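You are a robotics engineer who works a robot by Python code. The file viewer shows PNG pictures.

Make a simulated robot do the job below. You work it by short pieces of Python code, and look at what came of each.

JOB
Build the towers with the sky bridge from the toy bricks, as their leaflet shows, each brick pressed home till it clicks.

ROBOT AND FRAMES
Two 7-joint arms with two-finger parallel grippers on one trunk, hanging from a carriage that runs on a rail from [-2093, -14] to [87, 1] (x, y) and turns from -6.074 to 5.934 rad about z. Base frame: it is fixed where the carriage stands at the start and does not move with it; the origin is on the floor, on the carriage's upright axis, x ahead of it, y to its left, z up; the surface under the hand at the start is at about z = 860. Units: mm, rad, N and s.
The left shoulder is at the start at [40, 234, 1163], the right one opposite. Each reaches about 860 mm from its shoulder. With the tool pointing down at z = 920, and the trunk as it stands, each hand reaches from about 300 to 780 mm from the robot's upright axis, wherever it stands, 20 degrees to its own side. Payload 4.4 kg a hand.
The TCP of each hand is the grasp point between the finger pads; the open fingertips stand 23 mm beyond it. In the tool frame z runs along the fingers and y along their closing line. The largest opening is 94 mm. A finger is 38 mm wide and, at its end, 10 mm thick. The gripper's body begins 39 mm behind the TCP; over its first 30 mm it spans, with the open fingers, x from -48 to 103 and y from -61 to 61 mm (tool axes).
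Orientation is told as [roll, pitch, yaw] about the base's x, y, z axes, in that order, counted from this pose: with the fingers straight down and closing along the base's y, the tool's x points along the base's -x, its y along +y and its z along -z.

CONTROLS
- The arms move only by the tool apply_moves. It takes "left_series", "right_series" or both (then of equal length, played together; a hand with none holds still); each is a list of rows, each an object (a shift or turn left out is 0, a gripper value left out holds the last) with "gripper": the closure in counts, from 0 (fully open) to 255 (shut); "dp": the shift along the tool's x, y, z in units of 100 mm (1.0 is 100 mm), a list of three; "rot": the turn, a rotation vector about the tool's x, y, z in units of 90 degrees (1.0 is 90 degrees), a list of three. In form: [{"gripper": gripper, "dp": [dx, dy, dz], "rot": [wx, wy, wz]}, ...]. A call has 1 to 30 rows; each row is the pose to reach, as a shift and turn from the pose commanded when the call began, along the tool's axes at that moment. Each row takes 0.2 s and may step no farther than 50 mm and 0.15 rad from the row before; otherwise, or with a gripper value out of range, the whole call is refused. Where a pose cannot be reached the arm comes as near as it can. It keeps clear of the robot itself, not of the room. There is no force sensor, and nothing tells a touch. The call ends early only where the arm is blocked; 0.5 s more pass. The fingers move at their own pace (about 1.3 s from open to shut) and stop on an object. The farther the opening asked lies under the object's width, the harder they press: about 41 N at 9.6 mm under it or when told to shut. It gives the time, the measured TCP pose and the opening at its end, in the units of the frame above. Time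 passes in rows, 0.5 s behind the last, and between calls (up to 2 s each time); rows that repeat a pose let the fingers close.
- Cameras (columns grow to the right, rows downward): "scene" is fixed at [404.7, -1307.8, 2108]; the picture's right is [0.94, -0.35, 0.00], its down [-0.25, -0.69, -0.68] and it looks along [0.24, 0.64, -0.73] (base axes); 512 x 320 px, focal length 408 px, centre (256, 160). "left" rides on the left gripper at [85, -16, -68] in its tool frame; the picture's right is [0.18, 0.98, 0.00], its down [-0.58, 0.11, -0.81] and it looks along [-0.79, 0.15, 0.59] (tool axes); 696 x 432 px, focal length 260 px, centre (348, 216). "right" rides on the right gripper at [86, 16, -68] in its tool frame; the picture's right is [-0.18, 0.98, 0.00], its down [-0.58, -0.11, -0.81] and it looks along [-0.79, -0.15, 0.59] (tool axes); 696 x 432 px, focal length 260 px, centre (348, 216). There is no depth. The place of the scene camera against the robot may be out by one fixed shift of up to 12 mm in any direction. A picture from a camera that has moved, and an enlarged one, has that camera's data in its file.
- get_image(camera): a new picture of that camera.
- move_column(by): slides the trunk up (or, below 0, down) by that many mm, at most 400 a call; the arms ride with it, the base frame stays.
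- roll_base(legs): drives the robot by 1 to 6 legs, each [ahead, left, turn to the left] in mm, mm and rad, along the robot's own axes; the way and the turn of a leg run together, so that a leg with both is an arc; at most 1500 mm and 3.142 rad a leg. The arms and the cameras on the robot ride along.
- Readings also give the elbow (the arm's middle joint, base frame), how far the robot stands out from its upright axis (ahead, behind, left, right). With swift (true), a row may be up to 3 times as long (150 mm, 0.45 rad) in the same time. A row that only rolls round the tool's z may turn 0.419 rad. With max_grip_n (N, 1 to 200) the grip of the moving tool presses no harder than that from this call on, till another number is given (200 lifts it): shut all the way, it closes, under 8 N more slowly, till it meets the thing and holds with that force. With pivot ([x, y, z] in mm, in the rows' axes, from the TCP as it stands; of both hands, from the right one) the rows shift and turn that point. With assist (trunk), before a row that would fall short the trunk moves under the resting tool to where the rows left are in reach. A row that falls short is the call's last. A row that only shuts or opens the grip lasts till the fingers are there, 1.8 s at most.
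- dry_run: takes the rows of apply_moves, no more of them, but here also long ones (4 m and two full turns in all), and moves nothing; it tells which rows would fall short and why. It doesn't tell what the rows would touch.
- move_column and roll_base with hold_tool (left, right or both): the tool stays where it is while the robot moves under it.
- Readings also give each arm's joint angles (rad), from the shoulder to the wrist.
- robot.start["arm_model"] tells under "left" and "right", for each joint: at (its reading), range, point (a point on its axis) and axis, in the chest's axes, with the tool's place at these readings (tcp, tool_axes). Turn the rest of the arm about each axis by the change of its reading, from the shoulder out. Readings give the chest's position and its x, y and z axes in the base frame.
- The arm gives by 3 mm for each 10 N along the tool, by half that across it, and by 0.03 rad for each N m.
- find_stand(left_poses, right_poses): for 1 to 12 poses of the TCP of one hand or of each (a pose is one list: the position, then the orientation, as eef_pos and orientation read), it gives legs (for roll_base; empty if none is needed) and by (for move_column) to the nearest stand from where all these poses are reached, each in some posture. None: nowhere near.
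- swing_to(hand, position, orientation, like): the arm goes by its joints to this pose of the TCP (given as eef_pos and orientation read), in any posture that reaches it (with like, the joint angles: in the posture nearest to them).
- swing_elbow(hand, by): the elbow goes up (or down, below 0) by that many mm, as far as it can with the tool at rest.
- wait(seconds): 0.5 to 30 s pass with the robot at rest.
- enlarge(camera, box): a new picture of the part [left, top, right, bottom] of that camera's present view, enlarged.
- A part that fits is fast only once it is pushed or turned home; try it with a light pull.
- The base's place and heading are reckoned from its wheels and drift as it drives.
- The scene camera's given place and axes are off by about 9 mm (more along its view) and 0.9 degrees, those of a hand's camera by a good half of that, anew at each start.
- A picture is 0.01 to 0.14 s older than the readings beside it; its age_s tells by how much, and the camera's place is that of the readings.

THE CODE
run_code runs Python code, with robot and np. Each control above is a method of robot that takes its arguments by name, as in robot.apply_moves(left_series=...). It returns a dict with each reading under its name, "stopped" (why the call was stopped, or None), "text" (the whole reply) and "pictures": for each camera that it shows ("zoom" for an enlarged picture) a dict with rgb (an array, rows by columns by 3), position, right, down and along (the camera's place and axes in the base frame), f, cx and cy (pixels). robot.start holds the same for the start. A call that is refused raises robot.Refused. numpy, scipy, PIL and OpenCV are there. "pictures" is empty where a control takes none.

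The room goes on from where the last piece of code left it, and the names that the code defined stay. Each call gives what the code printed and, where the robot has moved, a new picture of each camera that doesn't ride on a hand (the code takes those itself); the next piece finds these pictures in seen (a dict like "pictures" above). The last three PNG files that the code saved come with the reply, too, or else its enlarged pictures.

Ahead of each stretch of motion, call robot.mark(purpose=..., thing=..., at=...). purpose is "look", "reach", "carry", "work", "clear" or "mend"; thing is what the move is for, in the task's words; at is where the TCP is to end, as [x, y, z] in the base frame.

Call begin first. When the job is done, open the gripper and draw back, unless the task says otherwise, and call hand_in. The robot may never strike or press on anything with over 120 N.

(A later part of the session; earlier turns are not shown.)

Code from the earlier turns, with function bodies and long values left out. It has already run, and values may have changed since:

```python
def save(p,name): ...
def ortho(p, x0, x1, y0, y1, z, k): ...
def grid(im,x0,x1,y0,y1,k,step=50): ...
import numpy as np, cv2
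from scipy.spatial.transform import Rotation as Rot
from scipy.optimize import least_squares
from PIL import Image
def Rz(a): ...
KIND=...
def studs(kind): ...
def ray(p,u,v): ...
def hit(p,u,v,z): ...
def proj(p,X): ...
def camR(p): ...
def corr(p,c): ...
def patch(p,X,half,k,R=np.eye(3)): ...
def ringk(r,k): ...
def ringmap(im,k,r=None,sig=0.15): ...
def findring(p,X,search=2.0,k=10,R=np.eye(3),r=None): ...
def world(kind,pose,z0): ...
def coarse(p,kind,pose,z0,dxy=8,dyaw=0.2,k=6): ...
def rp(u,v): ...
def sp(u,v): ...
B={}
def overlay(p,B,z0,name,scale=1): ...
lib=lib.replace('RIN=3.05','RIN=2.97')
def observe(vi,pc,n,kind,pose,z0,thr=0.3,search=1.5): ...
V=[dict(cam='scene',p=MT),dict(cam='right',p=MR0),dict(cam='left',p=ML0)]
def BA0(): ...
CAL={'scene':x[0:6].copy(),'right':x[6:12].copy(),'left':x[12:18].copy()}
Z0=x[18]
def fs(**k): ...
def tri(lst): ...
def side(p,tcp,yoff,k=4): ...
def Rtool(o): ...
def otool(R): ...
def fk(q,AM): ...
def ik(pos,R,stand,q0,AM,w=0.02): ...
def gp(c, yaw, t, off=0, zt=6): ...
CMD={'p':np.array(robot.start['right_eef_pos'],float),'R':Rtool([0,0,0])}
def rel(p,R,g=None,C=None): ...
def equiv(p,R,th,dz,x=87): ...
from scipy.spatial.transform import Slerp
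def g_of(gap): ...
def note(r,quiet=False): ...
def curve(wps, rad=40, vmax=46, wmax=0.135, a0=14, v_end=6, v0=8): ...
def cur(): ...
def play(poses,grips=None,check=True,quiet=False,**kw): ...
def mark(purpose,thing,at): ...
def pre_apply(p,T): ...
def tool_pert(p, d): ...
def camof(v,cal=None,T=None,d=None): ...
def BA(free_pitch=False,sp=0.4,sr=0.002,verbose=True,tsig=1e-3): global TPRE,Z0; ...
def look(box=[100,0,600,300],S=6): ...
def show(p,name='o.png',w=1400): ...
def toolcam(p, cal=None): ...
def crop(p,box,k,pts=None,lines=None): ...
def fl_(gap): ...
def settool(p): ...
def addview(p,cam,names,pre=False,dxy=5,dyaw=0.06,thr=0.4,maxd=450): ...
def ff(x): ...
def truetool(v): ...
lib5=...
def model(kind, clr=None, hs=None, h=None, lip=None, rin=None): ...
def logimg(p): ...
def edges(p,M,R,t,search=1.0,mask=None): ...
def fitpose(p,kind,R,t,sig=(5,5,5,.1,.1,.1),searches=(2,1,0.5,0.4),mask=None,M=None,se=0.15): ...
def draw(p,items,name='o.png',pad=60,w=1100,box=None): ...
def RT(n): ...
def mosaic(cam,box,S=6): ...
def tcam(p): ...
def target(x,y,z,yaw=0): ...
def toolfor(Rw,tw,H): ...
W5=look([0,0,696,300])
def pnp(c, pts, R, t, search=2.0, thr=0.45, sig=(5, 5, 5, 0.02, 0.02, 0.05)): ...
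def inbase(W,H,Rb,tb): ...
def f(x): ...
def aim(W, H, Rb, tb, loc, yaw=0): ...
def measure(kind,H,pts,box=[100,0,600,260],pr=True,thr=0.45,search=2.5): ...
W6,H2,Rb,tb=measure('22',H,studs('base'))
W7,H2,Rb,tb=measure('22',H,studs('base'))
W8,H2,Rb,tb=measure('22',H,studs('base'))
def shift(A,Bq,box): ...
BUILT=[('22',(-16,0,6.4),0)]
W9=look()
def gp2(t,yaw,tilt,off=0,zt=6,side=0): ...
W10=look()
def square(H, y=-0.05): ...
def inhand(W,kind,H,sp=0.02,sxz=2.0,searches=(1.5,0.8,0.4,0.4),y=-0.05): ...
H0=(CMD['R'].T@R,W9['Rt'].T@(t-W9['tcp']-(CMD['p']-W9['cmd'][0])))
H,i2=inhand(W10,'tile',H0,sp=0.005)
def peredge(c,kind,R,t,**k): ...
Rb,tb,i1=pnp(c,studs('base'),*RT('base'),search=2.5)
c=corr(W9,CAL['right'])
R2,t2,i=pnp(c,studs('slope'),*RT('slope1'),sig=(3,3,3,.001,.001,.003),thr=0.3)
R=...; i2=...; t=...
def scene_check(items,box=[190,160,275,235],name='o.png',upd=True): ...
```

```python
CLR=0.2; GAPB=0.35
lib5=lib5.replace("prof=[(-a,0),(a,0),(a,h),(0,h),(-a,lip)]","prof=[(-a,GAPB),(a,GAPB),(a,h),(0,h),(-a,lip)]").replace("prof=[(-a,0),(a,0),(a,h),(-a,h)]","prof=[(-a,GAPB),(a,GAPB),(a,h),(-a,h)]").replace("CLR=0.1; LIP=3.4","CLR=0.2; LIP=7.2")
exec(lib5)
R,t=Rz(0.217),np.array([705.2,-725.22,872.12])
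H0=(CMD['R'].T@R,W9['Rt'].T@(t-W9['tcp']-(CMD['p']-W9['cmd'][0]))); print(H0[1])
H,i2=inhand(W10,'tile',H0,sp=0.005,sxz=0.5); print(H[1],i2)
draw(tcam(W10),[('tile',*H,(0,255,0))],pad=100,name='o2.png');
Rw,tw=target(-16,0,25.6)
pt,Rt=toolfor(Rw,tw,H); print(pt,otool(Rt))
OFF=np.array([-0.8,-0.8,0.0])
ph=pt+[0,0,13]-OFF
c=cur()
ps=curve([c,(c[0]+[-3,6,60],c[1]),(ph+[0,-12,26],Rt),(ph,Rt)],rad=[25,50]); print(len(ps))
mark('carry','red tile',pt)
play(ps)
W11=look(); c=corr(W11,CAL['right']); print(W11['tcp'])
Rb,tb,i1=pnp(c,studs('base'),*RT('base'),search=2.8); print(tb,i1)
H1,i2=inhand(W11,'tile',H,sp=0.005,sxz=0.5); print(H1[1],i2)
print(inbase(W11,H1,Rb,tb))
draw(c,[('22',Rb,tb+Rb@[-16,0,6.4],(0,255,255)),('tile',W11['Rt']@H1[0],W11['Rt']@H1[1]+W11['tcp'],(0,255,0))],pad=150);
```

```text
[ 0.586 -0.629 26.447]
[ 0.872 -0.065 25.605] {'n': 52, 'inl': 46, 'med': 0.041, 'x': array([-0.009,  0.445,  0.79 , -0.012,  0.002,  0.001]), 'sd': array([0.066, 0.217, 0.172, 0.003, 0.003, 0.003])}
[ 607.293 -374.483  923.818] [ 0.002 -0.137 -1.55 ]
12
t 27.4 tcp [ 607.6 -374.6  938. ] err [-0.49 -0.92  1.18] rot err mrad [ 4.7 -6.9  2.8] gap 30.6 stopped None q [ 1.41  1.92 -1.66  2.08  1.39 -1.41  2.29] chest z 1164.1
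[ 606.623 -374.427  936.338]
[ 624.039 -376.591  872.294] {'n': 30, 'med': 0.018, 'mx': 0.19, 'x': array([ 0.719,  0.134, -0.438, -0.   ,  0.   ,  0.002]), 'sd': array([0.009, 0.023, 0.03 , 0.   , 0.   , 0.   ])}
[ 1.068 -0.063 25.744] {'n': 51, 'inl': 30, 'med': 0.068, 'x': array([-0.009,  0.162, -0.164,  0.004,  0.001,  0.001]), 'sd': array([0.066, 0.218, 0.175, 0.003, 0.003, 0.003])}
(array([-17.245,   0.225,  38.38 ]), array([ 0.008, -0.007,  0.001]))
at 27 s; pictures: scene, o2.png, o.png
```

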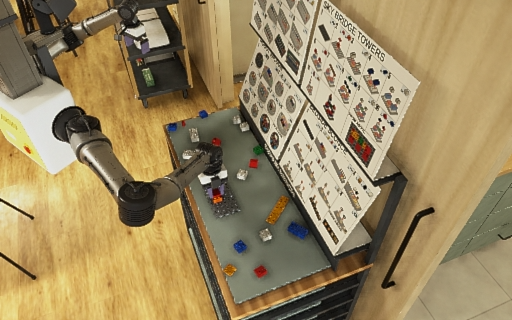

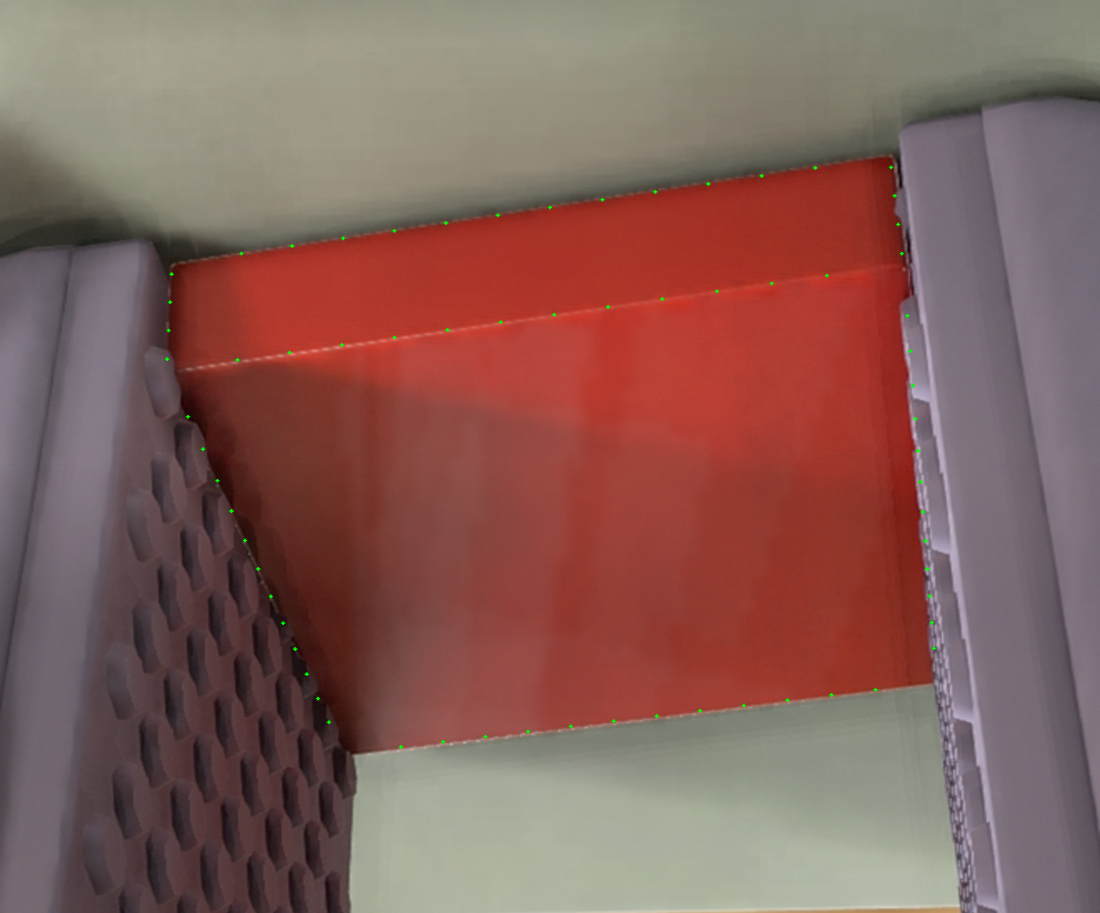

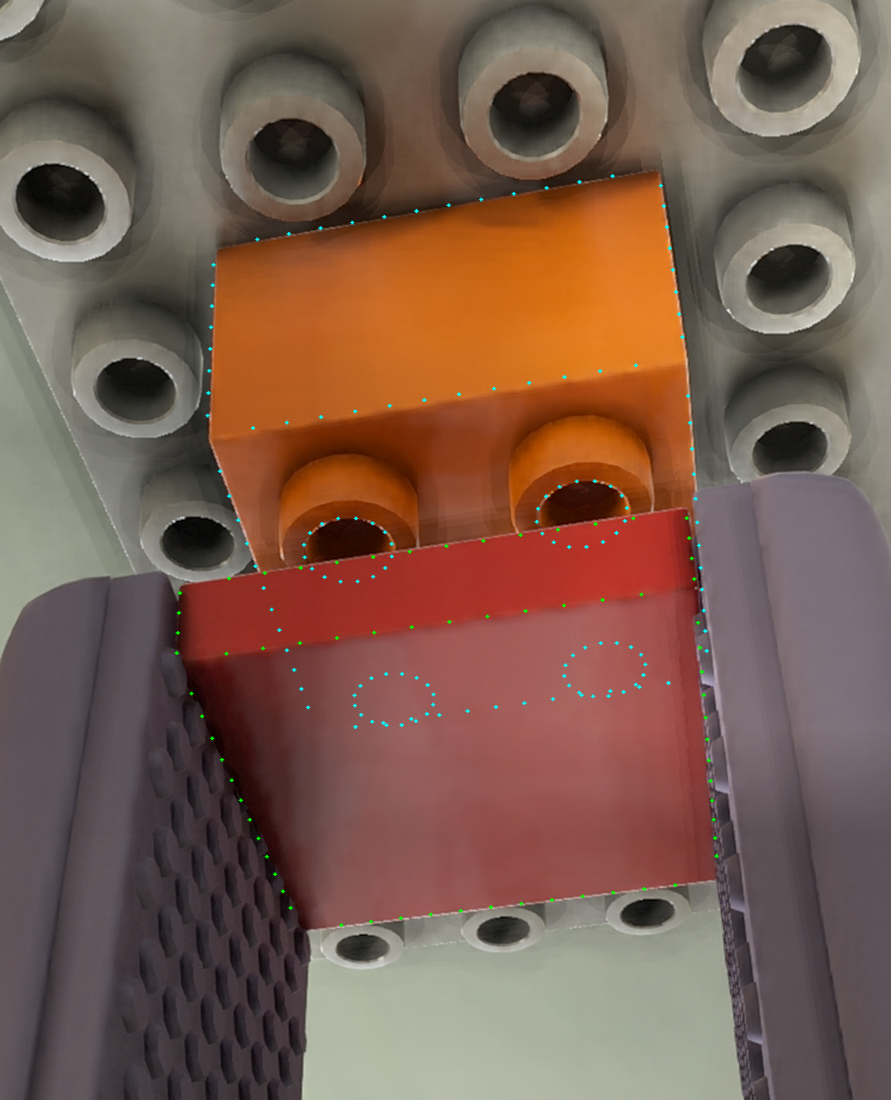

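```python
loc,e=inbase(W11,H1,Rb,tb)
S=mosaic('scene',[190,160,275,235]); cs=camof(dict(cam='scene',p=S,pre=True))
Rs,ts,i1=pnp(cs,studs('base'),*RT('base'),search=2,thr=0.3,sig=(3,3,.01,1e-4,1e-4,.05)); print(ts,i1)
u=proj(cs,ts+Rs@loc).astype(int)
draw(cs,[('22',Rs,ts+Rs@[-16,0,6.4],(0,255,255)),('tile',Rs,ts+Rs@loc,(0,255,0))],box=(u[0]-70,u[1]-60,u[0]+70,u[1]+80),w=1000);
```

```text
[ 623.34  -376.787  872.733] {'n': 37, 'med': 0.047, 'mx': 0.36, 'x': array([ 0.012, -0.046,  0.001,  0.   ,  0.   ,  0.   ]), 'sd': array([0.011, 0.014, 0.01 , 0.   , 0.   , 0.   ])}
at 27 s; pictures: o.png
```

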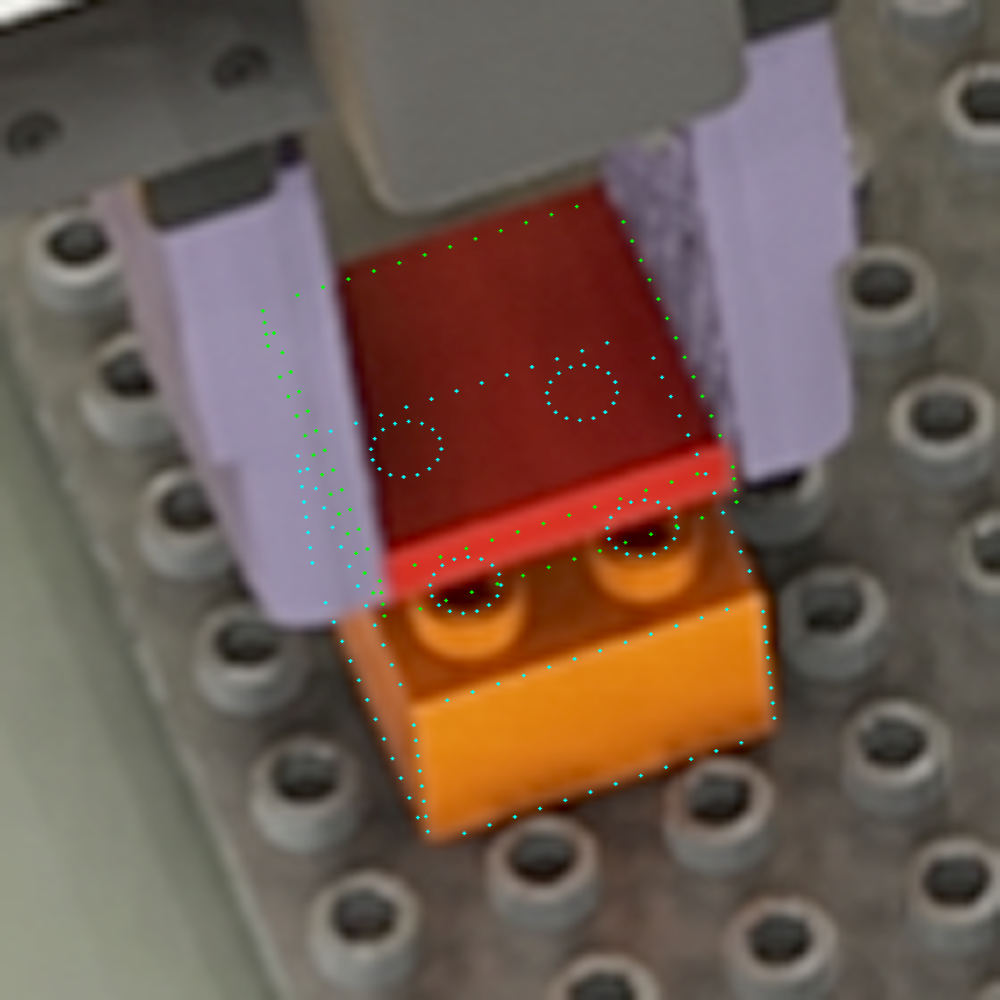

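```python
def toframe(c,R,t):
    o=dict(c); o['position']=R.T@(c['position']-t)
    for k in('right','down','along'): o[k]=R.T@c[k]
    return o
def cbase(W,pts=None):
    c=corr(W,CAL['right']); Rb,tb,i=pnp(c,studs('base') if pts is None else pts,*RT('base'),search=2.8); return toframe(c,Rb,tb)
h11=cbase(W11); h8=cbase(W8); s11=toframe(cs,Rs,ts)
# orange studs in the plate's frame
for nm,c in (('h8',h8),('h11',h11),('s11',s11)):
    print(nm,[ (None if Y is None else ((Y-X)[:2].round(2).tolist(),round(s,2))) for X in studs('22')+[-16,0,6.4] for Y,s in [findring(c,X,search=1.5)]])
def multi(cams,kind,R,t,M=None,free=True,searches=(2.5,1.5,1.0,0.7),masks=None,sr=0.005):
    x=np.array([0,0,0,0,0,0,0.4,0.35,KIND[kind][2]]); masks=masks or [None]*len(cams)
    def pm(x):
        global GAPB
        g=GAPB; GAPB=x[7]; M=model(kind,clr=x[6],h=x[8]); GAPB=g
        return Rot.from_rotvec(x[3:6]).as_matrix()@R,t+x[:3],M
    for s_ in searches:
        R2,t2,M=pm(x); E=[edges(c,M,R2,t2,s_ if c['f']<2000 else max(s_,1.5),m) for c,m in zip(cams,masks)]
        def f(x):
            R2,t2,M=pm(x); out=[]
            for c,(idx,uv,nr,w,ppm) in zip(cams,E):
                r=((proj(c,M[0][idx]@R2.T+t2)-uv)*nr).sum(1)/ppm; k=max(s_/6,0.08 if c['f']<2000 else 0.2)
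                out.append(np.sign(r)*k*np.sqrt(np.log1p((r/k)**2))*w/0.15)
            return np.concatenate(out+[x[:3]/3,x[3:6]/sr,[(x[6]-0.4)/(0.5 if free else 1e-3),(x[7]-0.35)/(0.3 if free else 1e-3),(x[8]-KIND[kind][2])/1e-3]])
        x=least_squares(f,x,x_scale=[1,1,1,.02,.02,.02,.2,.2,.2]).x
    return pm(x)[:2],x
(Rt_,tt_),x=multi([h11,s11],'tile',np.eye(3),loc+[0,1.5,1.0]); print(tt_,x)
CLR=x[6]
u=proj(s11,tt_).astype(int)
a=draw(s11,[('tile',Rt_,tt_,(0,255,0))],box=(u[0]-50,u[1]-50,u[0]+50,u[1]+50),w=800,name=None)
b=draw(h11,[('tile',Rt_,tt_,(0,255,0))],pad=60,w=800,name='o2.png'); Image.fromarray(a).save('o.png')
(Ro,to),x=multi([h8,h11],'22',np.eye(3),np.array([-16,0,6.4]),searches=(0.8,0.6,0.5),masks=[None,lambda X:(X[:,1]>6)],sr=0.002); print(to,x)
```

```text
h8 [([0.09, -0.32], 0.8), ([0.18, -0.35], 0.72), ([0.04, -0.19], 0.77), ([0.02, -0.25], 0.73)]
h11 [([0.92, 0.61], -0.01), None, None, None]
s11 [None, ([-1.22, 0.45], 0.22), None, None]
[-17.074   1.302  39.482] [ 0.171 -0.423  0.103  0.005 -0.003  0.007  0.469 -0.215  6.4  ]
[-15.966  -0.119   6.469] [ 0.034 -0.119  0.069  0.002  0.001  0.001  0.365  0.027 19.2  ]
at 27 s; pictures: o2.png, o.png
```

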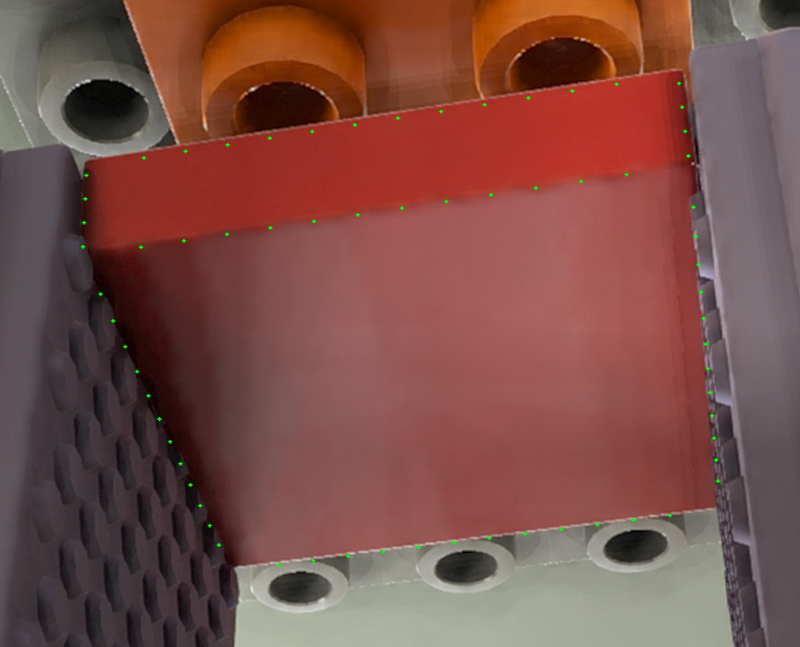

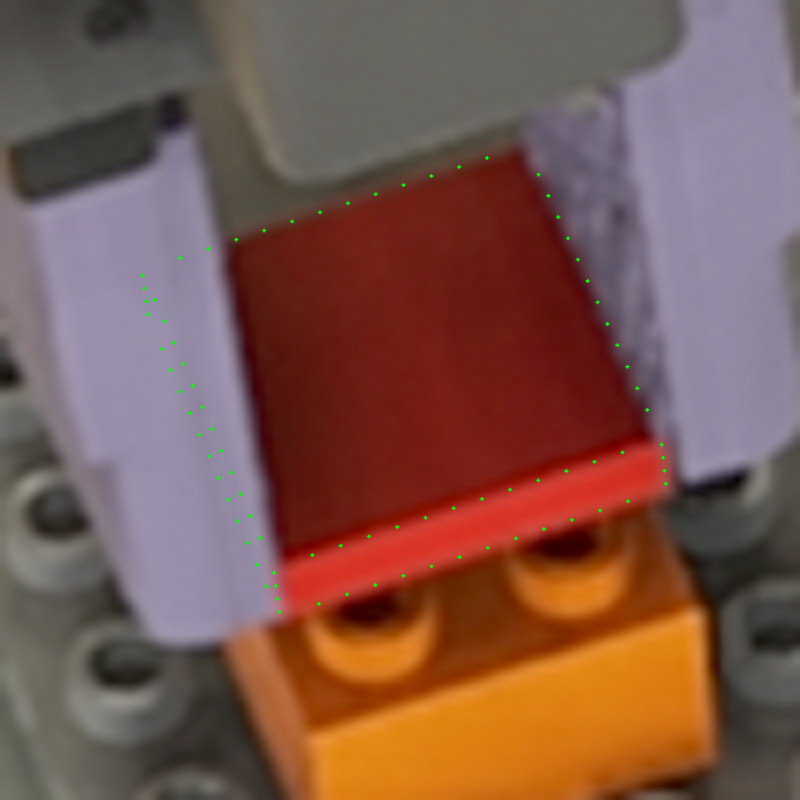

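```python
CLR=0.4; GAPB=0.0
def aim2(W,cb,Rl,tl,loc,yaw=0):
    # Rl,tl: held brick in the plate's frame as seen in W ; cb=(Rb,tb) plate in W's readings frame
    Rb,tb=cb; H=(W['Rt'].T@Rb@Rl,W['Rt'].T@(tb+Rb@tl-W['tcp'])); return (H,)+aim(W,H,Rb,tb,loc,yaw)
H,pa,Ra=aim2(W11,(Rb,tb),Rot.from_rotvec([0.005,-0.005,0.003]).as_matrix(),np.array([-17.1,1.25,39.35]),[-16,0,25.6]); print(H[1],pa-CMD['p'])
mark('work','red tile',pa)
play([(pa+[0,0,z],Ra) for z in (9,6,3,0,-3,-6,-8)])
def measure(kind,H,loc,yaw=0,pts=None,extra=[],sp=0.02,box=[100,0,600,260],pad=150,bias=0.45,scene=False):
    W=look(box); c=corr(W,CAL['right'])
    Rb,tb,i1=pnp(c,studs('base') if pts is None else pts,*RT('base'),search=2.9)
    H1,i2=inhand(W,kind,H,sp=sp,sxz=1.5)
    tc=tcam(W)['position']; d=H1[1]-tc; d[1]=0; Hb=(H1[0],H1[1]-bias*d/np.linalg.norm(d))
    l,e=inbase(W,Hb,Rb,tb); e[2]=(e[2]-yaw+np.pi/4)%(np.pi/2)-np.pi/4
    print('plate',tb.round(1),Rot.from_matrix(Rb).as_euler('xyz'),{k:i1[k] for k in('n','med','mx')},'sd',i1['sd'][:3]); print('in hand',H1[1].round(2),'shift',i2['x'],i2['inl'],'/',i2['n'],'sd',i2['sd'][:3]); print('BRICK - TARGET',(l-loc).round(2),e)
    draw(c,[(k,Rb@Rz(y),tb+Rb@np.array(l_,float),(0,255,255)) for k,l_,y in extra]+[(kind,W['Rt']@H1[0],W['Rt']@H1[1]+W['tcp'],(0,255,0))],pad=pad,w=1000)
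    return W,Hb,Rb,tb
W12,H2,Rb,tb=measure('tile',H,[-16,0,25.6],extra=BUILT)
```

```text
[ 1.955  0.09  24.647] [  1.249  -1.096 -13.756]
t 29.0 tcp [ 609.9 -374.8  923.2] err [ 0.56 -0.02  8.14] rot err mrad [ 0.6 -4.1  4.7] gap 30.6 stopped None q [ 1.39  1.9  -1.69  2.06  1.38 -1.38  2.3 ] chest z 1163.8
plate [ 623.6 -377.3  872.8] [-0.001  0.     0.026] {'n': 32, 'med': 0.023, 'mx': 0.43} sd [0.009 0.022 0.027]
in hand [ 1.83 -0.02 24.75] shift [ 0.032 -0.136 -0.088  0.001  0.001  0.   ] 29 / 52 sd [0.077 0.303 0.231]
BRICK - TARGET [0.01 0.05 0.4 ] [-0.    -0.    -0.002]
at 29 s; pictures: scene, o.png
```

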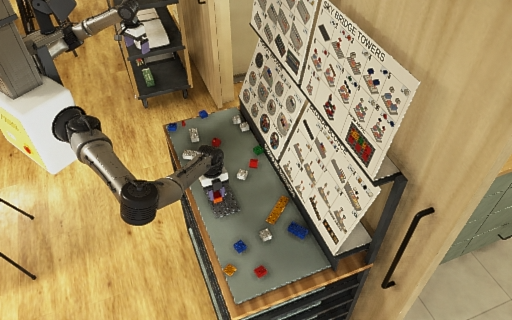

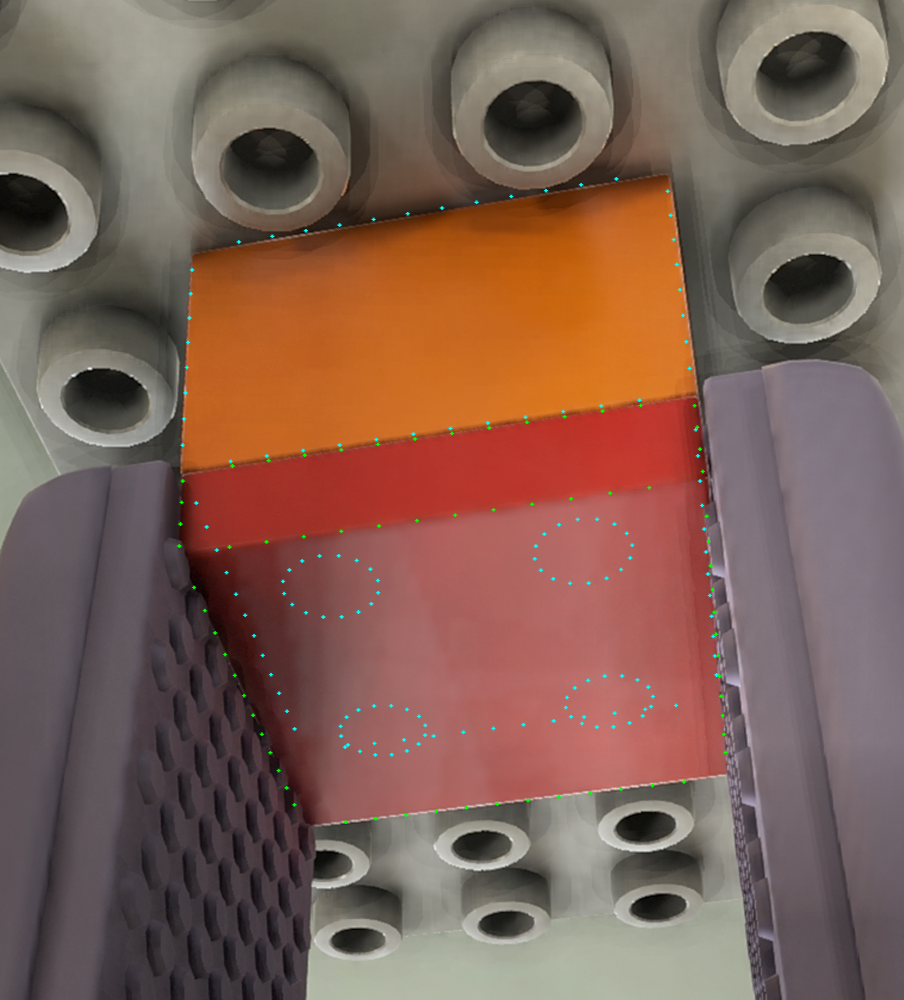

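```python
HS=4.05; Z0+=0.35; lib=lib.replace('HS=4.4','HS=4.05')
play([(pa+[0,0,z],Ra) for z in (-2,2.2)])
W13,H2,Rb,tb=measure('tile',H,[-16,0,25.6],extra=BUILT)
print('long plate',shift(W12,W13,(2400,1000,3000,1400)),'plate',shift(W12,W13,(900,100,2200,700)))
```

```text
t 29.9 tcp [ 610.6 -376.6  924.3] err [ 1.26 -1.82 -0.96] rot err mrad [-0.3 -6.1  7. ] gap 30.6 stopped None q [ 1.46  1.9  -1.74  2.06  1.36 -1.4   2.29] chest z 1167.1
plate [ 624.8 -378.   874.9] [-0.001 -0.001  0.026] {'n': 32, 'med': 0.027, 'mx': 0.45} sd [0.009 0.023 0.028]
in hand [ 1.8  -0.02 24.78] shift [ 0.033 -0.172 -0.113  0.     0.001  0.   ] 28 / 52 sd [0.077 0.306 0.233]
BRICK - TARGET [-0.03  0.02  0.07] [-0.001 -0.001 -0.002]
long plate [-11.09 -18.31] plate [ 0.48 -0.18]
at 30 s; pictures: scene, o.png
```

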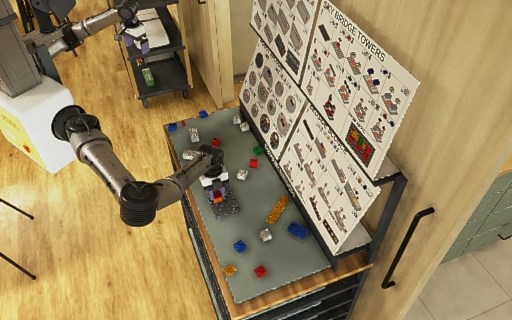

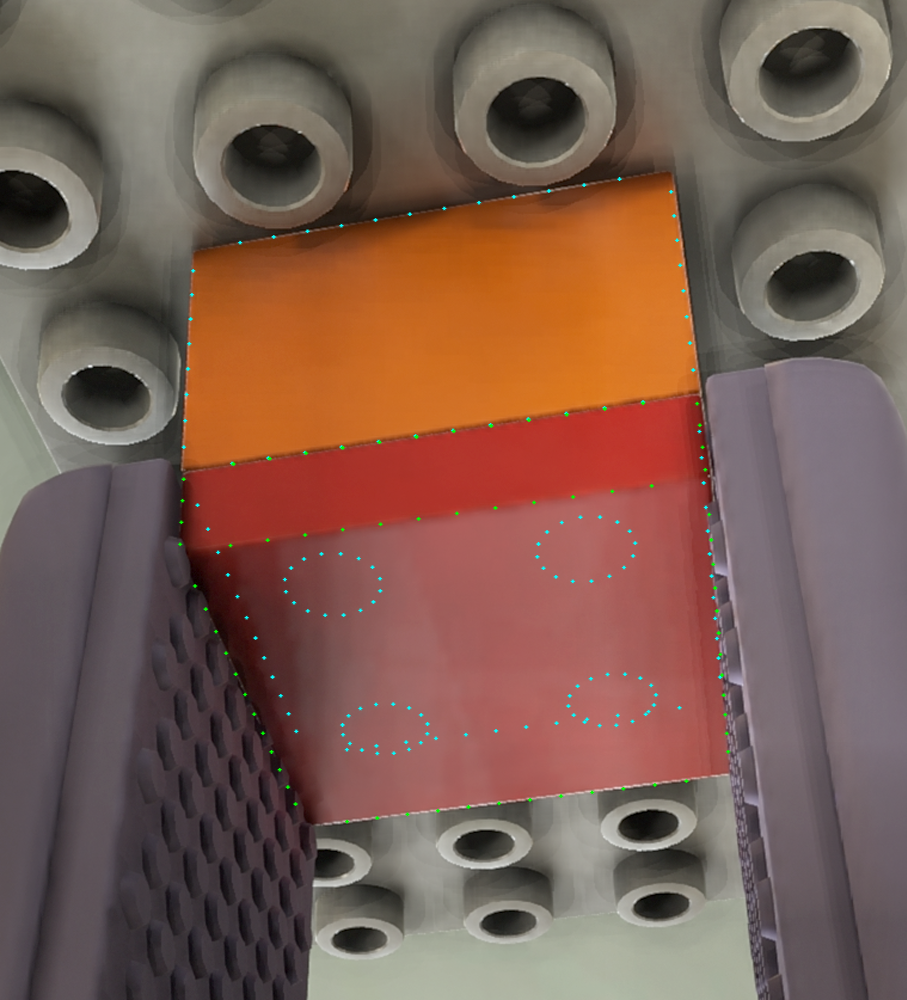

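```python
lib6=r'''
def boxpts(lo,hi,step=4):
    ax=[np.linspace(a,b,max(2,int(np.ceil((b-a)/step))+1)) for a,b in zip(lo,hi)]
    G=np.stack(np.meshgrid(*ax,indexing='ij'),-1).reshape(-1,3)
    return G[((np.abs(G-lo)<1e-6)|(np.abs(G-hi)<1e-6)).any(1)]
def grip_pts(gap):
    g=gap/2; F=[];Bd=[]
    for s in(-1,1):
        for (z0,z1,th,xw) in((3,23,10,19),(-22,3,13.5,19),(-39,-22,15,21)):
            ys=sorted([s*g,s*(g+th)]); F.append(boxpts(np.array([-xw,ys[0],z0]),np.array([xw,ys[1],z1]),3))
    Bd=[boxpts(np.array([-28,-52,-100]),np.array([28,52,-39]),6),boxpts(np.array([-48,-22,-90]),np.array([-28,22,-50]),6),boxpts(np.array([80,-10,-95]),np.array([116,42,-56]),6),boxpts(np.array([-50,-50,-205]),np.array([50,50,-120]),10)]
    return np.vstack(F),np.vstack(Bd)
def obstacles(skip=()):
    O=[]
    for n in LOOSE:
        if n in skip: continue
        nx,ny,h=KIND[B[n]['kind']]; R,t=RT(n); O.append((n,R,t,np.array([-nx*8+.4,-ny*8+.4,0]),np.array([nx*8-.4,ny*8-.4,h])))
        O.append((n+' studs',R,t,np.array([-nx*8+3.3,-ny*8+3.3,h]),np.array([nx*8-3.3,ny*8-3.3,h+HS])))
    Rb,tb=RT('base'); O.append(('plate',Rb,tb,np.array([-48,-80,0]),np.array([48,80,6.4+HS])))
    for i,(k,l,y) in enumerate(BUILT):
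        if i in skip: continue
        nx,ny,h=KIND[k]; R,t=Rb@Rz(y),tb+Rb@np.array(l,float)
        O.append(('built%d'%i,R,t,np.array([-nx*8+.4,-ny*8+.4,0]),np.array([nx*8-.4,ny*8-.4,h])))
        if k!='tile': O.append(('built%d studs'%i,R,t,np.array([3.3 if k=='slope' else -nx*8+3.3,-ny*8+3.3,h]),np.array([nx*8-3.3,ny*8-3.3,h+HS])))
    Rs=Rz(STAND[2]); ts=np.array([STAND[0],STAND[1],Z0])
    O.append(('strip',Rs,ts,np.array([0,-480,0]),np.array([100,480,58])))
    O.append(('leaflet',Rs@Rot.from_euler('y',np.radians(14)).as_matrix(),ts+Rs@[3,0,58],np.array([0,-480,0]),np.array([50,480,600])))
    O.append(('mat',np.eye(3),np.array([700,-330,Z0]),np.array([-200,-480,-50]),np.array([200,480,0])))
    return O
def sdist(X,O):
    out={}
    for n,R,t,lo,hi in O:
        Q=(X-t)@R; d=np.maximum(lo-Q,Q-hi); out[n]=(np.linalg.norm(np.maximum(d,0),axis=1)+np.minimum(d.max(1),0)).min()
    return out
def clearance(ps,gaps,held=None,skip=(),lim=9,start=None):
    O=obstacles(skip); best={}; prev=start or cur(); gaps=np.broadcast_to(gaps,(len(ps),))
    for i,(p,R) in enumerate(ps):
        F,Bd=grip_pts(gaps[i]); parts={'finger':F,'body':Bd}
        if held:
            nx,ny,h=KIND[held[0]]; parts['brick']=boxpts(np.array([-nx*8+.4,-ny*8+.4,0]),np.array([nx*8-.4,ny*8-.4,h]))@held[1][0].T+held[1][1]
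        for a in(0.33,0.67,1):
            pp=prev[0]+a*(p-prev[0])+OFF; RR=Rot.from_rotvec(a*Rot.from_matrix(R@prev[1].T).as_rotvec()).as_matrix()@prev[1]
            for k,X in parts.items():
                for n,d in sdist(X@RR.T+pp,O).items():
                    if d<lim and d<best.get((k,n),(99,))[0]: best[(k,n)]=(round(float(d),1),round(i+a,1))
        prev=(p,R)
    print('rows',len(ps),'clearances',best)
def yaw_of(R): return otool(R)[2]
def tilt_gp(n,yaw,tilt=0,off=0,zt=6.5,side=0):
    return gp2(RT(n)[1],yaw,np.radians(tilt),off,zt,side)
def arc(a,b,up1,up2,rad=(22,30),lean=0.0,via=None,hold1=0,**k):
    # up from a, across, down to b ; turning on the way
    A=(a[0]+[0,0,up1],a[1]); Bq=(b[0]+[0,0,up2],b[1])
    w=[a,A]+([(np.asarray(via,float),Slerp([0,1],Rot.from_matrix(np.array([a[1],b[1]])))(0.5).as_matrix())] if via is not None else [])+[Bq,b]
    return curve(w,rad=[rad[0]]+([60] if via is not None else [])+[rad[1]],**k)
def setplate(Rb,tb): B['base']['pose']=np.array([tb[0],tb[1],Rot.from_matrix(Rb).as_euler('xyz')[2]])
'''
exec(lib6)
STAND=np.array([868.5,-330,0.0215])
LOOSE=['slope1','yplate','blue1','white1','blueL1','long','white2','blueL2','slope2','green','slope3','whiteL2','white3','white4','blue2','whiteL1','round','blue3']
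BUILT.append(('tile',(-16,0,25.6),0))
B['base']['pose']=np.array([624,-377.3,0.026])
cR=camof(V[1]); cL=camof(V[2]); cS=camof(V[0])
print('strip',hit(cL,1246*1.5,792*1.5,Z0),hit(cL,0,662*1.5,Z0),hit(cS,996,992,Z0),hit(camof(V[5]),2*856,2*463,Z0),hit(camof(V[5]),2*1392,2*168,Z0))
for n in LOOSE: print(n,B[n]['pose'],end='; ')
OFF=np.array([-0.5,-0.8,0.0])
pg,Rg=tilt_gp('whiteL1',B['whiteL1']['pose'][2])
ps=arc((pa,Ra),(pg-OFF,Rg),30,50,rad=(15,25),v_end=4)
print(); clearance(ps,np.linspace(42,50,len(ps)),start=(pa,Ra))
```

```text
strip [855.772 104.46  873.082] [ 867.532 -394.086  873.082] [ 876.04  -771.343  873.082] [ 873.415 -767.403  873.082] [ 870.204 -437.157  873.082]
slope1 [ 650.214 -709.571   -1.36 ]; yplate [ 560.069 -666.878    0.55 ]; blue1 [ 619.386 -601.312    0.294]; white1 [ 716.175 -590.773    0.056]; blueL1 [ 828.881 -613.92    -0.982]; long [ 801.934 -503.478    0.7  ]; white2 [ 736.668 -302.072    0.865]; blueL2 [ 645.241 -249.456   -0.279]; slope2 [ 798.698 -263.44     1.031]; green [ 843.091 -201.307    0.257]; slope3 [696.207 -92.045   2.551]; whiteL2 [620.221 -16.021   1.449]; white3 [838.958 -45.448  -0.07 ]; white4 [821.522  11.18   -0.141]; blue2 [695.179 100.946   0.185]; whiteL1 [ 578.046 -126.166   -0.548]; round [599.5  75.    0. ]; blue3 [547.009  69.155  -0.471]; 
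rows 12 clearances {('finger', 'built0'): (6.1, 0.3), ('finger', 'built0 studs'): (7.4, 0.3), ('finger', 'built1'): (4.5, 0.3), ('finger', 'mat'): (6.5, 12)}
at 30 s; pictures: none, as the robot has not moved
```

```python
STAND=np.array([865.5,-330,0.0225])
def release(thing,gap=41):
    mark('clear',thing,pa); play([(pa,Ra),(pa,Ra)],[None,g_of(gap)],quiet=True)
def grab(ps,thing,g0,g1,shut=19):
    n=len(ps); mark('reach',thing,ps[-1][0]+OFF)
    play(ps+[ps[-1]],[g_of(np.interp(i,[3,max(4,n-5)],[g0,g1])) for i in range(n)]+[g_of(shut)])
def held(n,sp=0.006):
    W=look([150,0,550,260]); R,t=RT(n); kind=B[n]['kind']
    H0=(CMD['R'].T@R,CMD['R'].T@(t-CMD['p']-OFF))
    H0=square(H0); tc=tcam(W)
    if len(studs(kind))>1:
        try:
            k=np.abs(H0[0][1]).argmax(); sig=[3,3,1.5,.004,.004,.004]; sig[k]=0.2
            R1,t1,i=pnp(tc,studs(kind),*H0,search=3.0,thr=0.35,sig=sig); print('studs',t1.round(2),i['n'],i['med']); H1=(R1,t1)
        except Exception as e: print('no studs',e); H1=H0
    else: H1=H0
    H,i=inhand(W,kind,H1,sp=sp,sxz=1.5); print('expected',H0[1].round(2),'in hand',H[1].round(2),i['inl'],'/',i['n'],i['x'])
    draw(tc,[(kind,*H,(0,255,0))],pad=120,w=800,name='o2.png')
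    return W,H
release('red tile')
grab(ps,'white 2x4 brick',41,50)
W14,H=held('whiteL1')
cs=scene_check(BUILT)
```

```text
t 34.5 tcp [ 580.3 -126.7  903. ] err [ 1.75 -1.33  0.42] rot err mrad [ 2.9 -2.9 -0.1] gap 30.3 stopped None q [ 1.31  1.39 -1.63  2.26  1.32 -1.35  2.  ] chest z 1167.3
studs [ 1.28  0.16 28.46] 5 0.04
expected [ 0.   -0.05 29.5 ] in hand [ 0.65  0.01 28.93] 111 / 175 [ 0.639  0.098 -0.465 -0.004  0.001  0.004]
plate [ 624.368 -377.339  873.083] 0.0243 54 0.04
22 (-16, 0, 6.4) []
at 35 s; pictures: scene, o2.png, o.png
```

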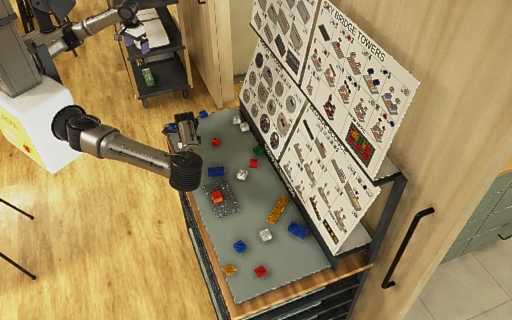

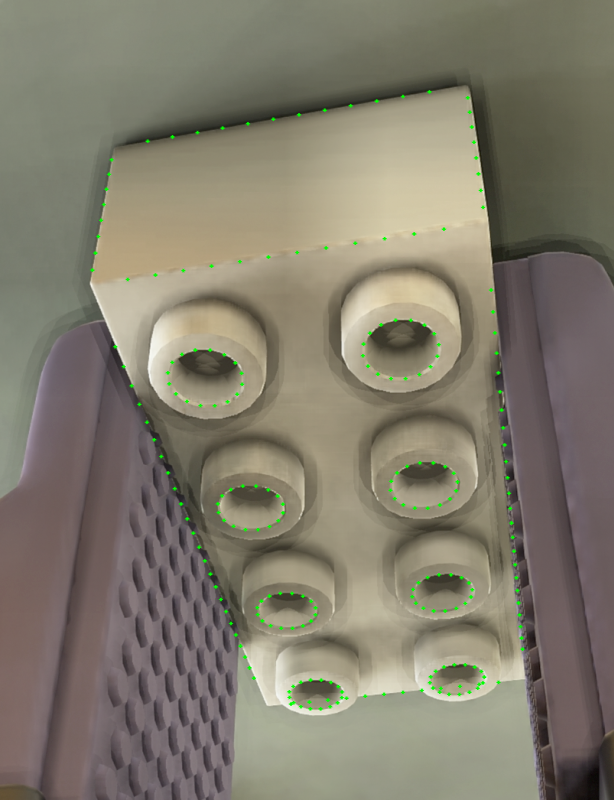

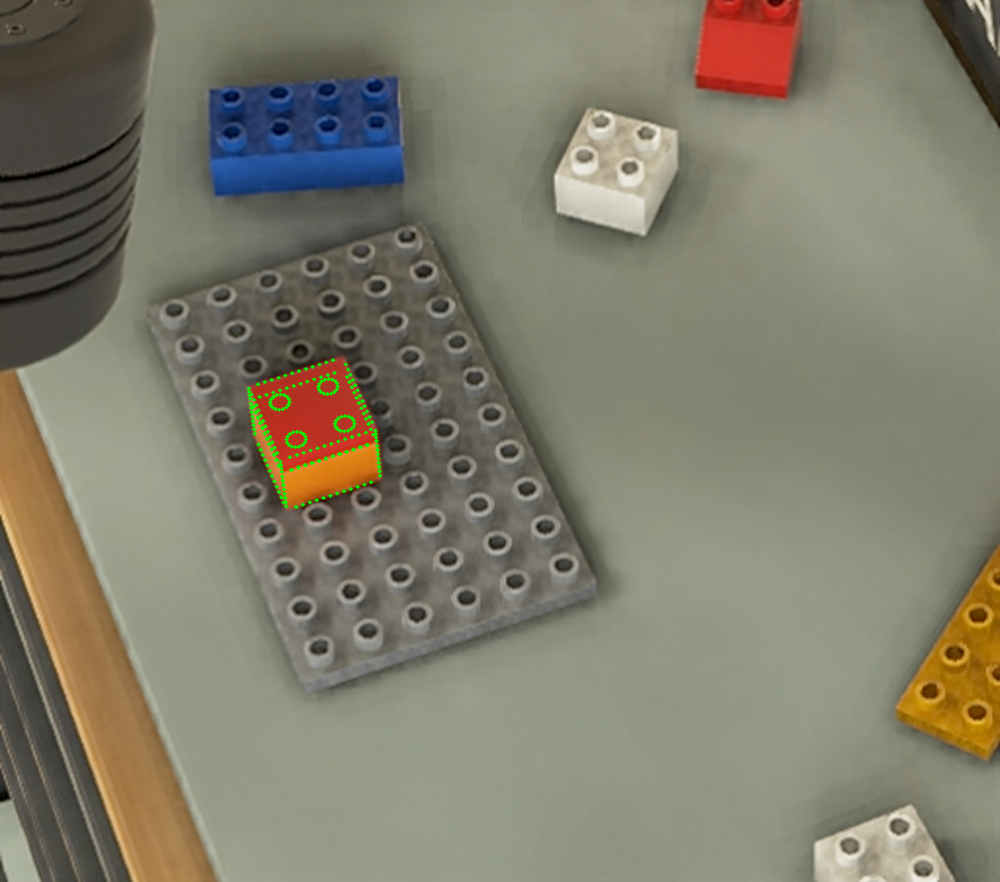

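```python
def carry(n,H,loc,yaw,thing,up1=40,up2=22,hover=12,go=True,via=None,rad=(20,25),back=0):
    Rw,tw=target(*loc,yaw); pt,Rt=toolfor(Rw,tw,H); ph=pt+[0,0,hover]-OFF
    ps=arc(cur(),(ph,Rt),up1,up2,rad=rad,via=via)
    print('tool',pt,otool(Rt)); clearance(ps,30.5,held=(B[n]['kind'],H),skip=(n,))
    if go:
        LOOSE.remove(n); mark('carry',thing,pt); play(ps)
    return ps
loc=(0,48,6.4)
carry('whiteL1',H,loc,0,'white 2x4 brick',up1=46,up2=24)
W15,H,Rb,tb=measure('42',H,loc,extra=BUILT,box=[60,0,620,260])
```

```text
tool [ 623.723 -329.463  908.413] [ 0.004 -0.005  0.021]
rows 9 clearances {('brick', 'mat'): (4.6, 0.3), ('finger', 'built1'): (7.1, 9), ('finger', 'built0'): (7.1, 9), ('brick', 'plate'): (7.9, 9)}
t 36.8 tcp [ 624.3 -331.9  920.2] err [ 0.08 -3.24 -0.21] rot err mrad [ 0.3 -2.4  5.3] gap 30.3 stopped None q [ 1.44  1.83 -1.72  2.04  1.47 -1.3   0.74] chest z 1165.6
plate [ 623.8 -378.6  872.7] [ 0.    -0.003  0.026] {'n': 29, 'med': 0.012, 'mx': 0.23} sd [0.019 0.019 0.035]
in hand [ 0.64  0.01 28.95] shift [ 0.014  0.094 -0.017 -0.003  0.     0.004] 130 / 190 sd [0.093 0.042 0.087]
BRICK - TARGET [-0.66 -1.78 12.87] [ 0.002 -0.002  0.003]
at 37 s; pictures: scene, o.png
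```

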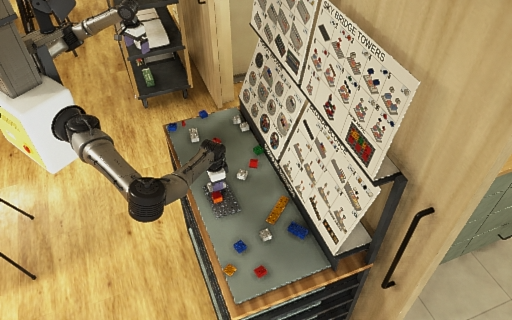

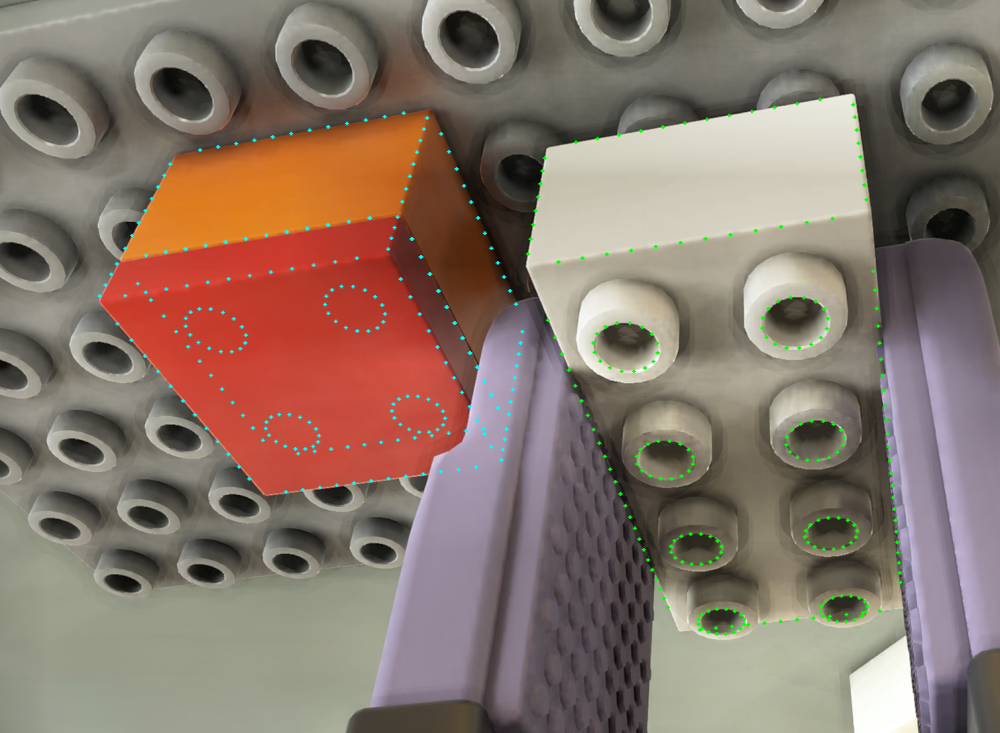

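```python
def press(W,H,Rb,tb,loc,yaw,thing,depth=8,pull=2.0,dxy=(0,0)):
    global pa,Ra
    pa,Ra=aim(W,H,Rb,tb,np.array(loc,float)+[dxy[0],dxy[1],0],yaw); h=CMD['p'][2]-pa[2]
    zs=[h-3.5]; 
    while zs[-1]-3.2>-depth+1.5: zs.append(zs[-1]-3.2)
    zs+=[-depth,-depth]
    if pull: zs+=[-depth/4,pull]
    mark('work',thing,pa+OFF); play([(pa+[0,0,z],Ra) for z in zs])
press(W15,H,Rb,tb,loc,0,'white 2x4 brick',depth=11)
W16,H2,Rb,tb=measure('42',H,loc,extra=BUILT,box=[60,0,620,260])
```

```text
t 39.0 tcp [ 626.9 -328.5  912.2] err [ 1.97 -1.69  2.65] rot err mrad [ 0.2 -4.7  0.6] gap 30.3 stopped None q [ 1.41  1.81 -1.72  2.04  1.46 -1.27  0.76] chest z 1164.7
plate [ 625.  -376.8  874.6] [-0.003 -0.003  0.026] {'n': 27, 'med': 0.009, 'mx': 0.32} sd [0.02  0.02  0.034]
in hand [ 0.88  0.05 28.15] shift [ 0.125  0.156  0.46  -0.006  0.007  0.004] 121 / 190 sd [0.097 0.042 0.089]
BRICK - TARGET [1.37 1.33 4.62] [-0.004  0.006 -0.003]
at 39 s; pictures: scene, o.png
```

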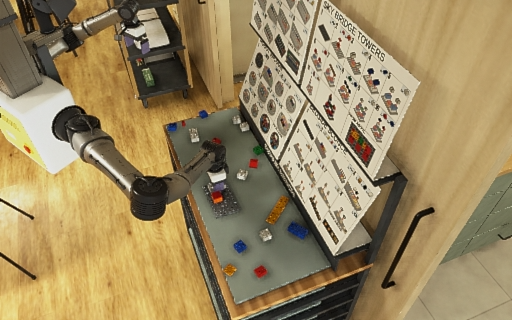

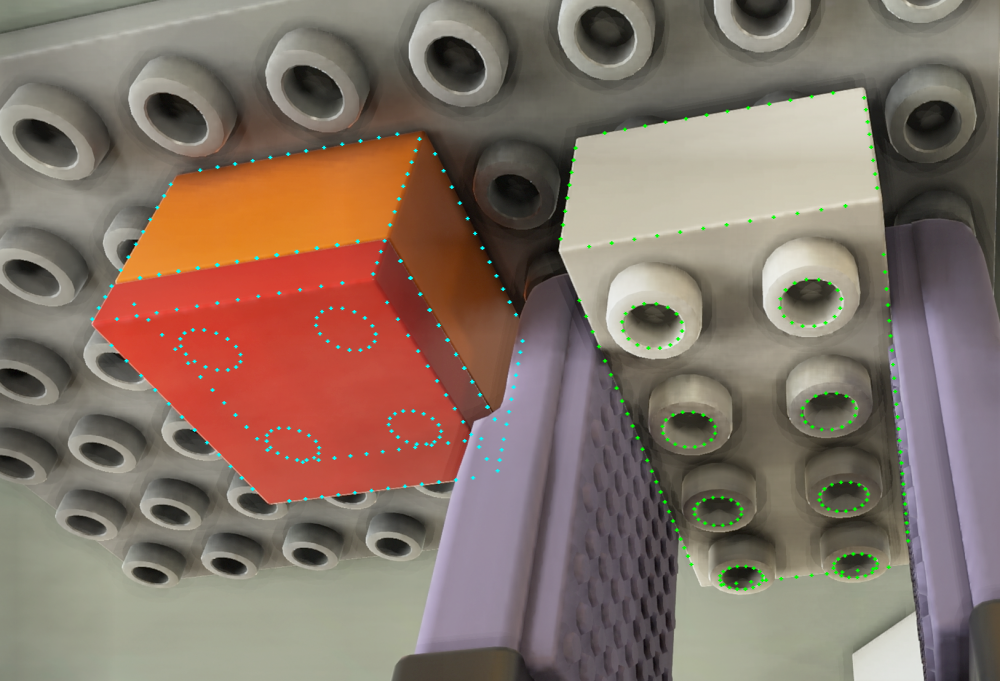

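```python
print('picture tcp - cmd',[(w['tcp']-w['cmd'][0]).round(1).tolist() for w in (W5,W6,W7,W8,W11,W12,W13,W14,W15,W16)])
H=H2
pa,Ra=aim(W16,H,Rb,tb,loc,0); pa[2]=CMD['p'][2]-2.0+0.5; print(pa-CMD['p'])
mark('mend','white 2x4 brick',pa+[0,0,6.5])
c0=CMD['p'].copy()
play([(np.array([c0[0],c0[1],pa[2]+6]),CMD['R']),(pa+[0,0,6.5],Ra)])
W17,H,Rb,tb=measure('42',H,loc,extra=BUILT,box=[60,0,620,260]); print((W17['tcp']-CMD['p']))
```

```text
picture tcp - cmd [[-0.6, -0.1, 1.5], [0.2, -2.1, 2.7], [-2.3, -1.1, 7.3], [-2.3, -2.1, -1.7], [-1.5, -0.7, -0.5], [-1.8, -1.5, 8.2], [-0.7, -2.2, -0.2], [-0.9, -2.0, -0.6], [-1.6, -3.9, 0.2], [1.1, -0.7, 3.7]]
[-1.478 -1.479 -1.5  ]
t 40.1 tcp [ 624.5 -329.8  915.2] err [ 1.04 -1.51  0.65] rot err mrad [2.6 0.2 2.1] gap 30.3 stopped None q [ 1.41  1.82 -1.72  2.04  1.47 -1.27  0.75] chest z 1166.2
plate [ 624.1 -377.   872.7] [-0.    -0.002  0.024] {'n': 27, 'med': 0.009, 'mx': 0.3} sd [0.02  0.02  0.035]
in hand [ 0.92  0.07 28.11] shift [ 0.273  0.172 -0.295 -0.006  0.     0.004] 130 / 189 sd [0.095 0.041 0.086]
BRICK - TARGET [-1.32  0.13  7.44] [0.001 0.005 0.001]
[-0.841 -0.82  -0.19 ]
at 40 s; pictures: scene, o.png
```

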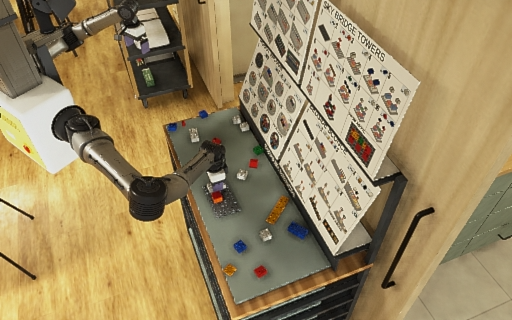

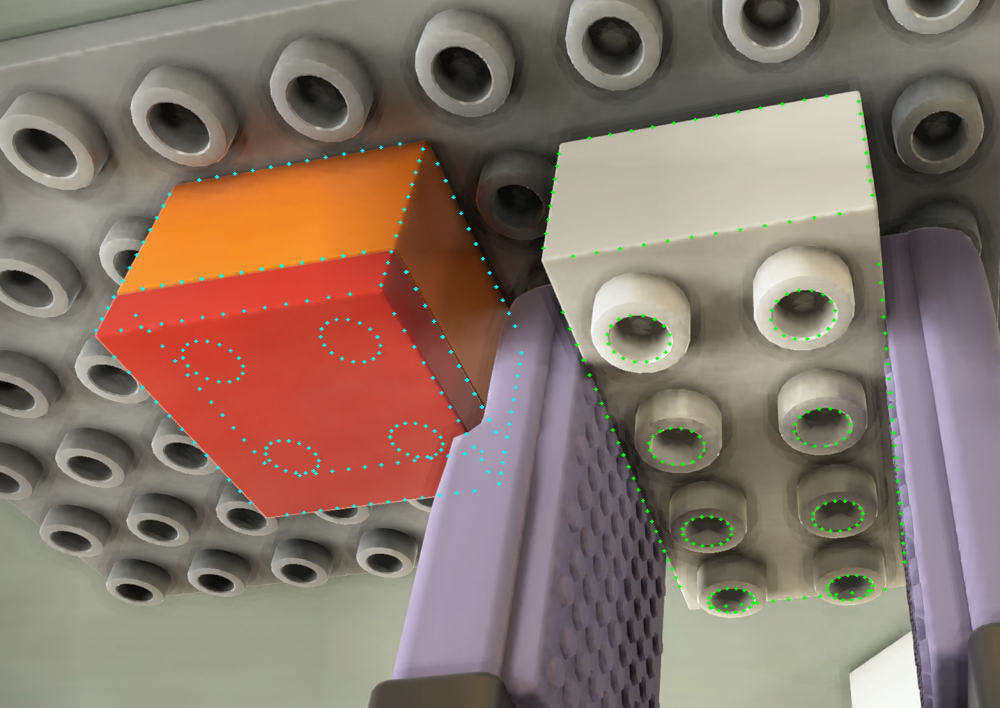

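```python
def press(W,H,Rb,tb,loc,yaw,thing,depth=8,pull=2.0,dxy=(0,0)):
    global pa,Ra
    pa,Ra=aim(W,H,Rb,tb,np.array(loc,float)+[dxy[0],dxy[1],0],yaw); h=CMD['p'][2]-pa[2]
    zs=([0.5*(h+5.5)] if h>9 else [])+[min(5.8,h),4.0,2.0,-1.0]
    while zs[-1]-3.5>-depth+1.0: zs.append(zs[-1]-3.5)
    zs+=[-depth,-depth]
    if pull: zs+=[-depth/4,pull]
    mark('work',thing,pa+OFF); play([(pa+[0,0,z],Ra) for z in zs])
press(W17,H,Rb,tb,loc,0,'white 2x4 brick',depth=11)
W18,H2,Rb,tb=measure('42',H,loc,extra=BUILT,box=[60,0,620,260]); print((W18['tcp']-CMD['p']))
```

```text
t 42.6 tcp [ 624.  -330.2  909.2] err [-0.65 -1.84  0.09] rot err mrad [-2.2 -4.8  4.4] gap 30.3 stopped None q [ 1.39  1.82 -1.72  2.04  1.45 -1.25  0.76] chest z 1166.0
plate [ 623.5 -378.4  875.5] [-0.006 -0.008  0.027] {'n': 18, 'med': 0.007, 'mx': 0.37} sd [0.025 0.027 0.054]
in hand [ 0.88  0.05 28.13] shift [ 0.354  0.144 -0.345 -0.005  0.001  0.003] 127 / 192 sd [0.094 0.041 0.086]
BRICK - TARGET [-0.3   0.08  0.44] [0.003 0.004 0.001]
[-2.095 -1.982  0.679]
at 43 s; pictures: scene, o.png
```

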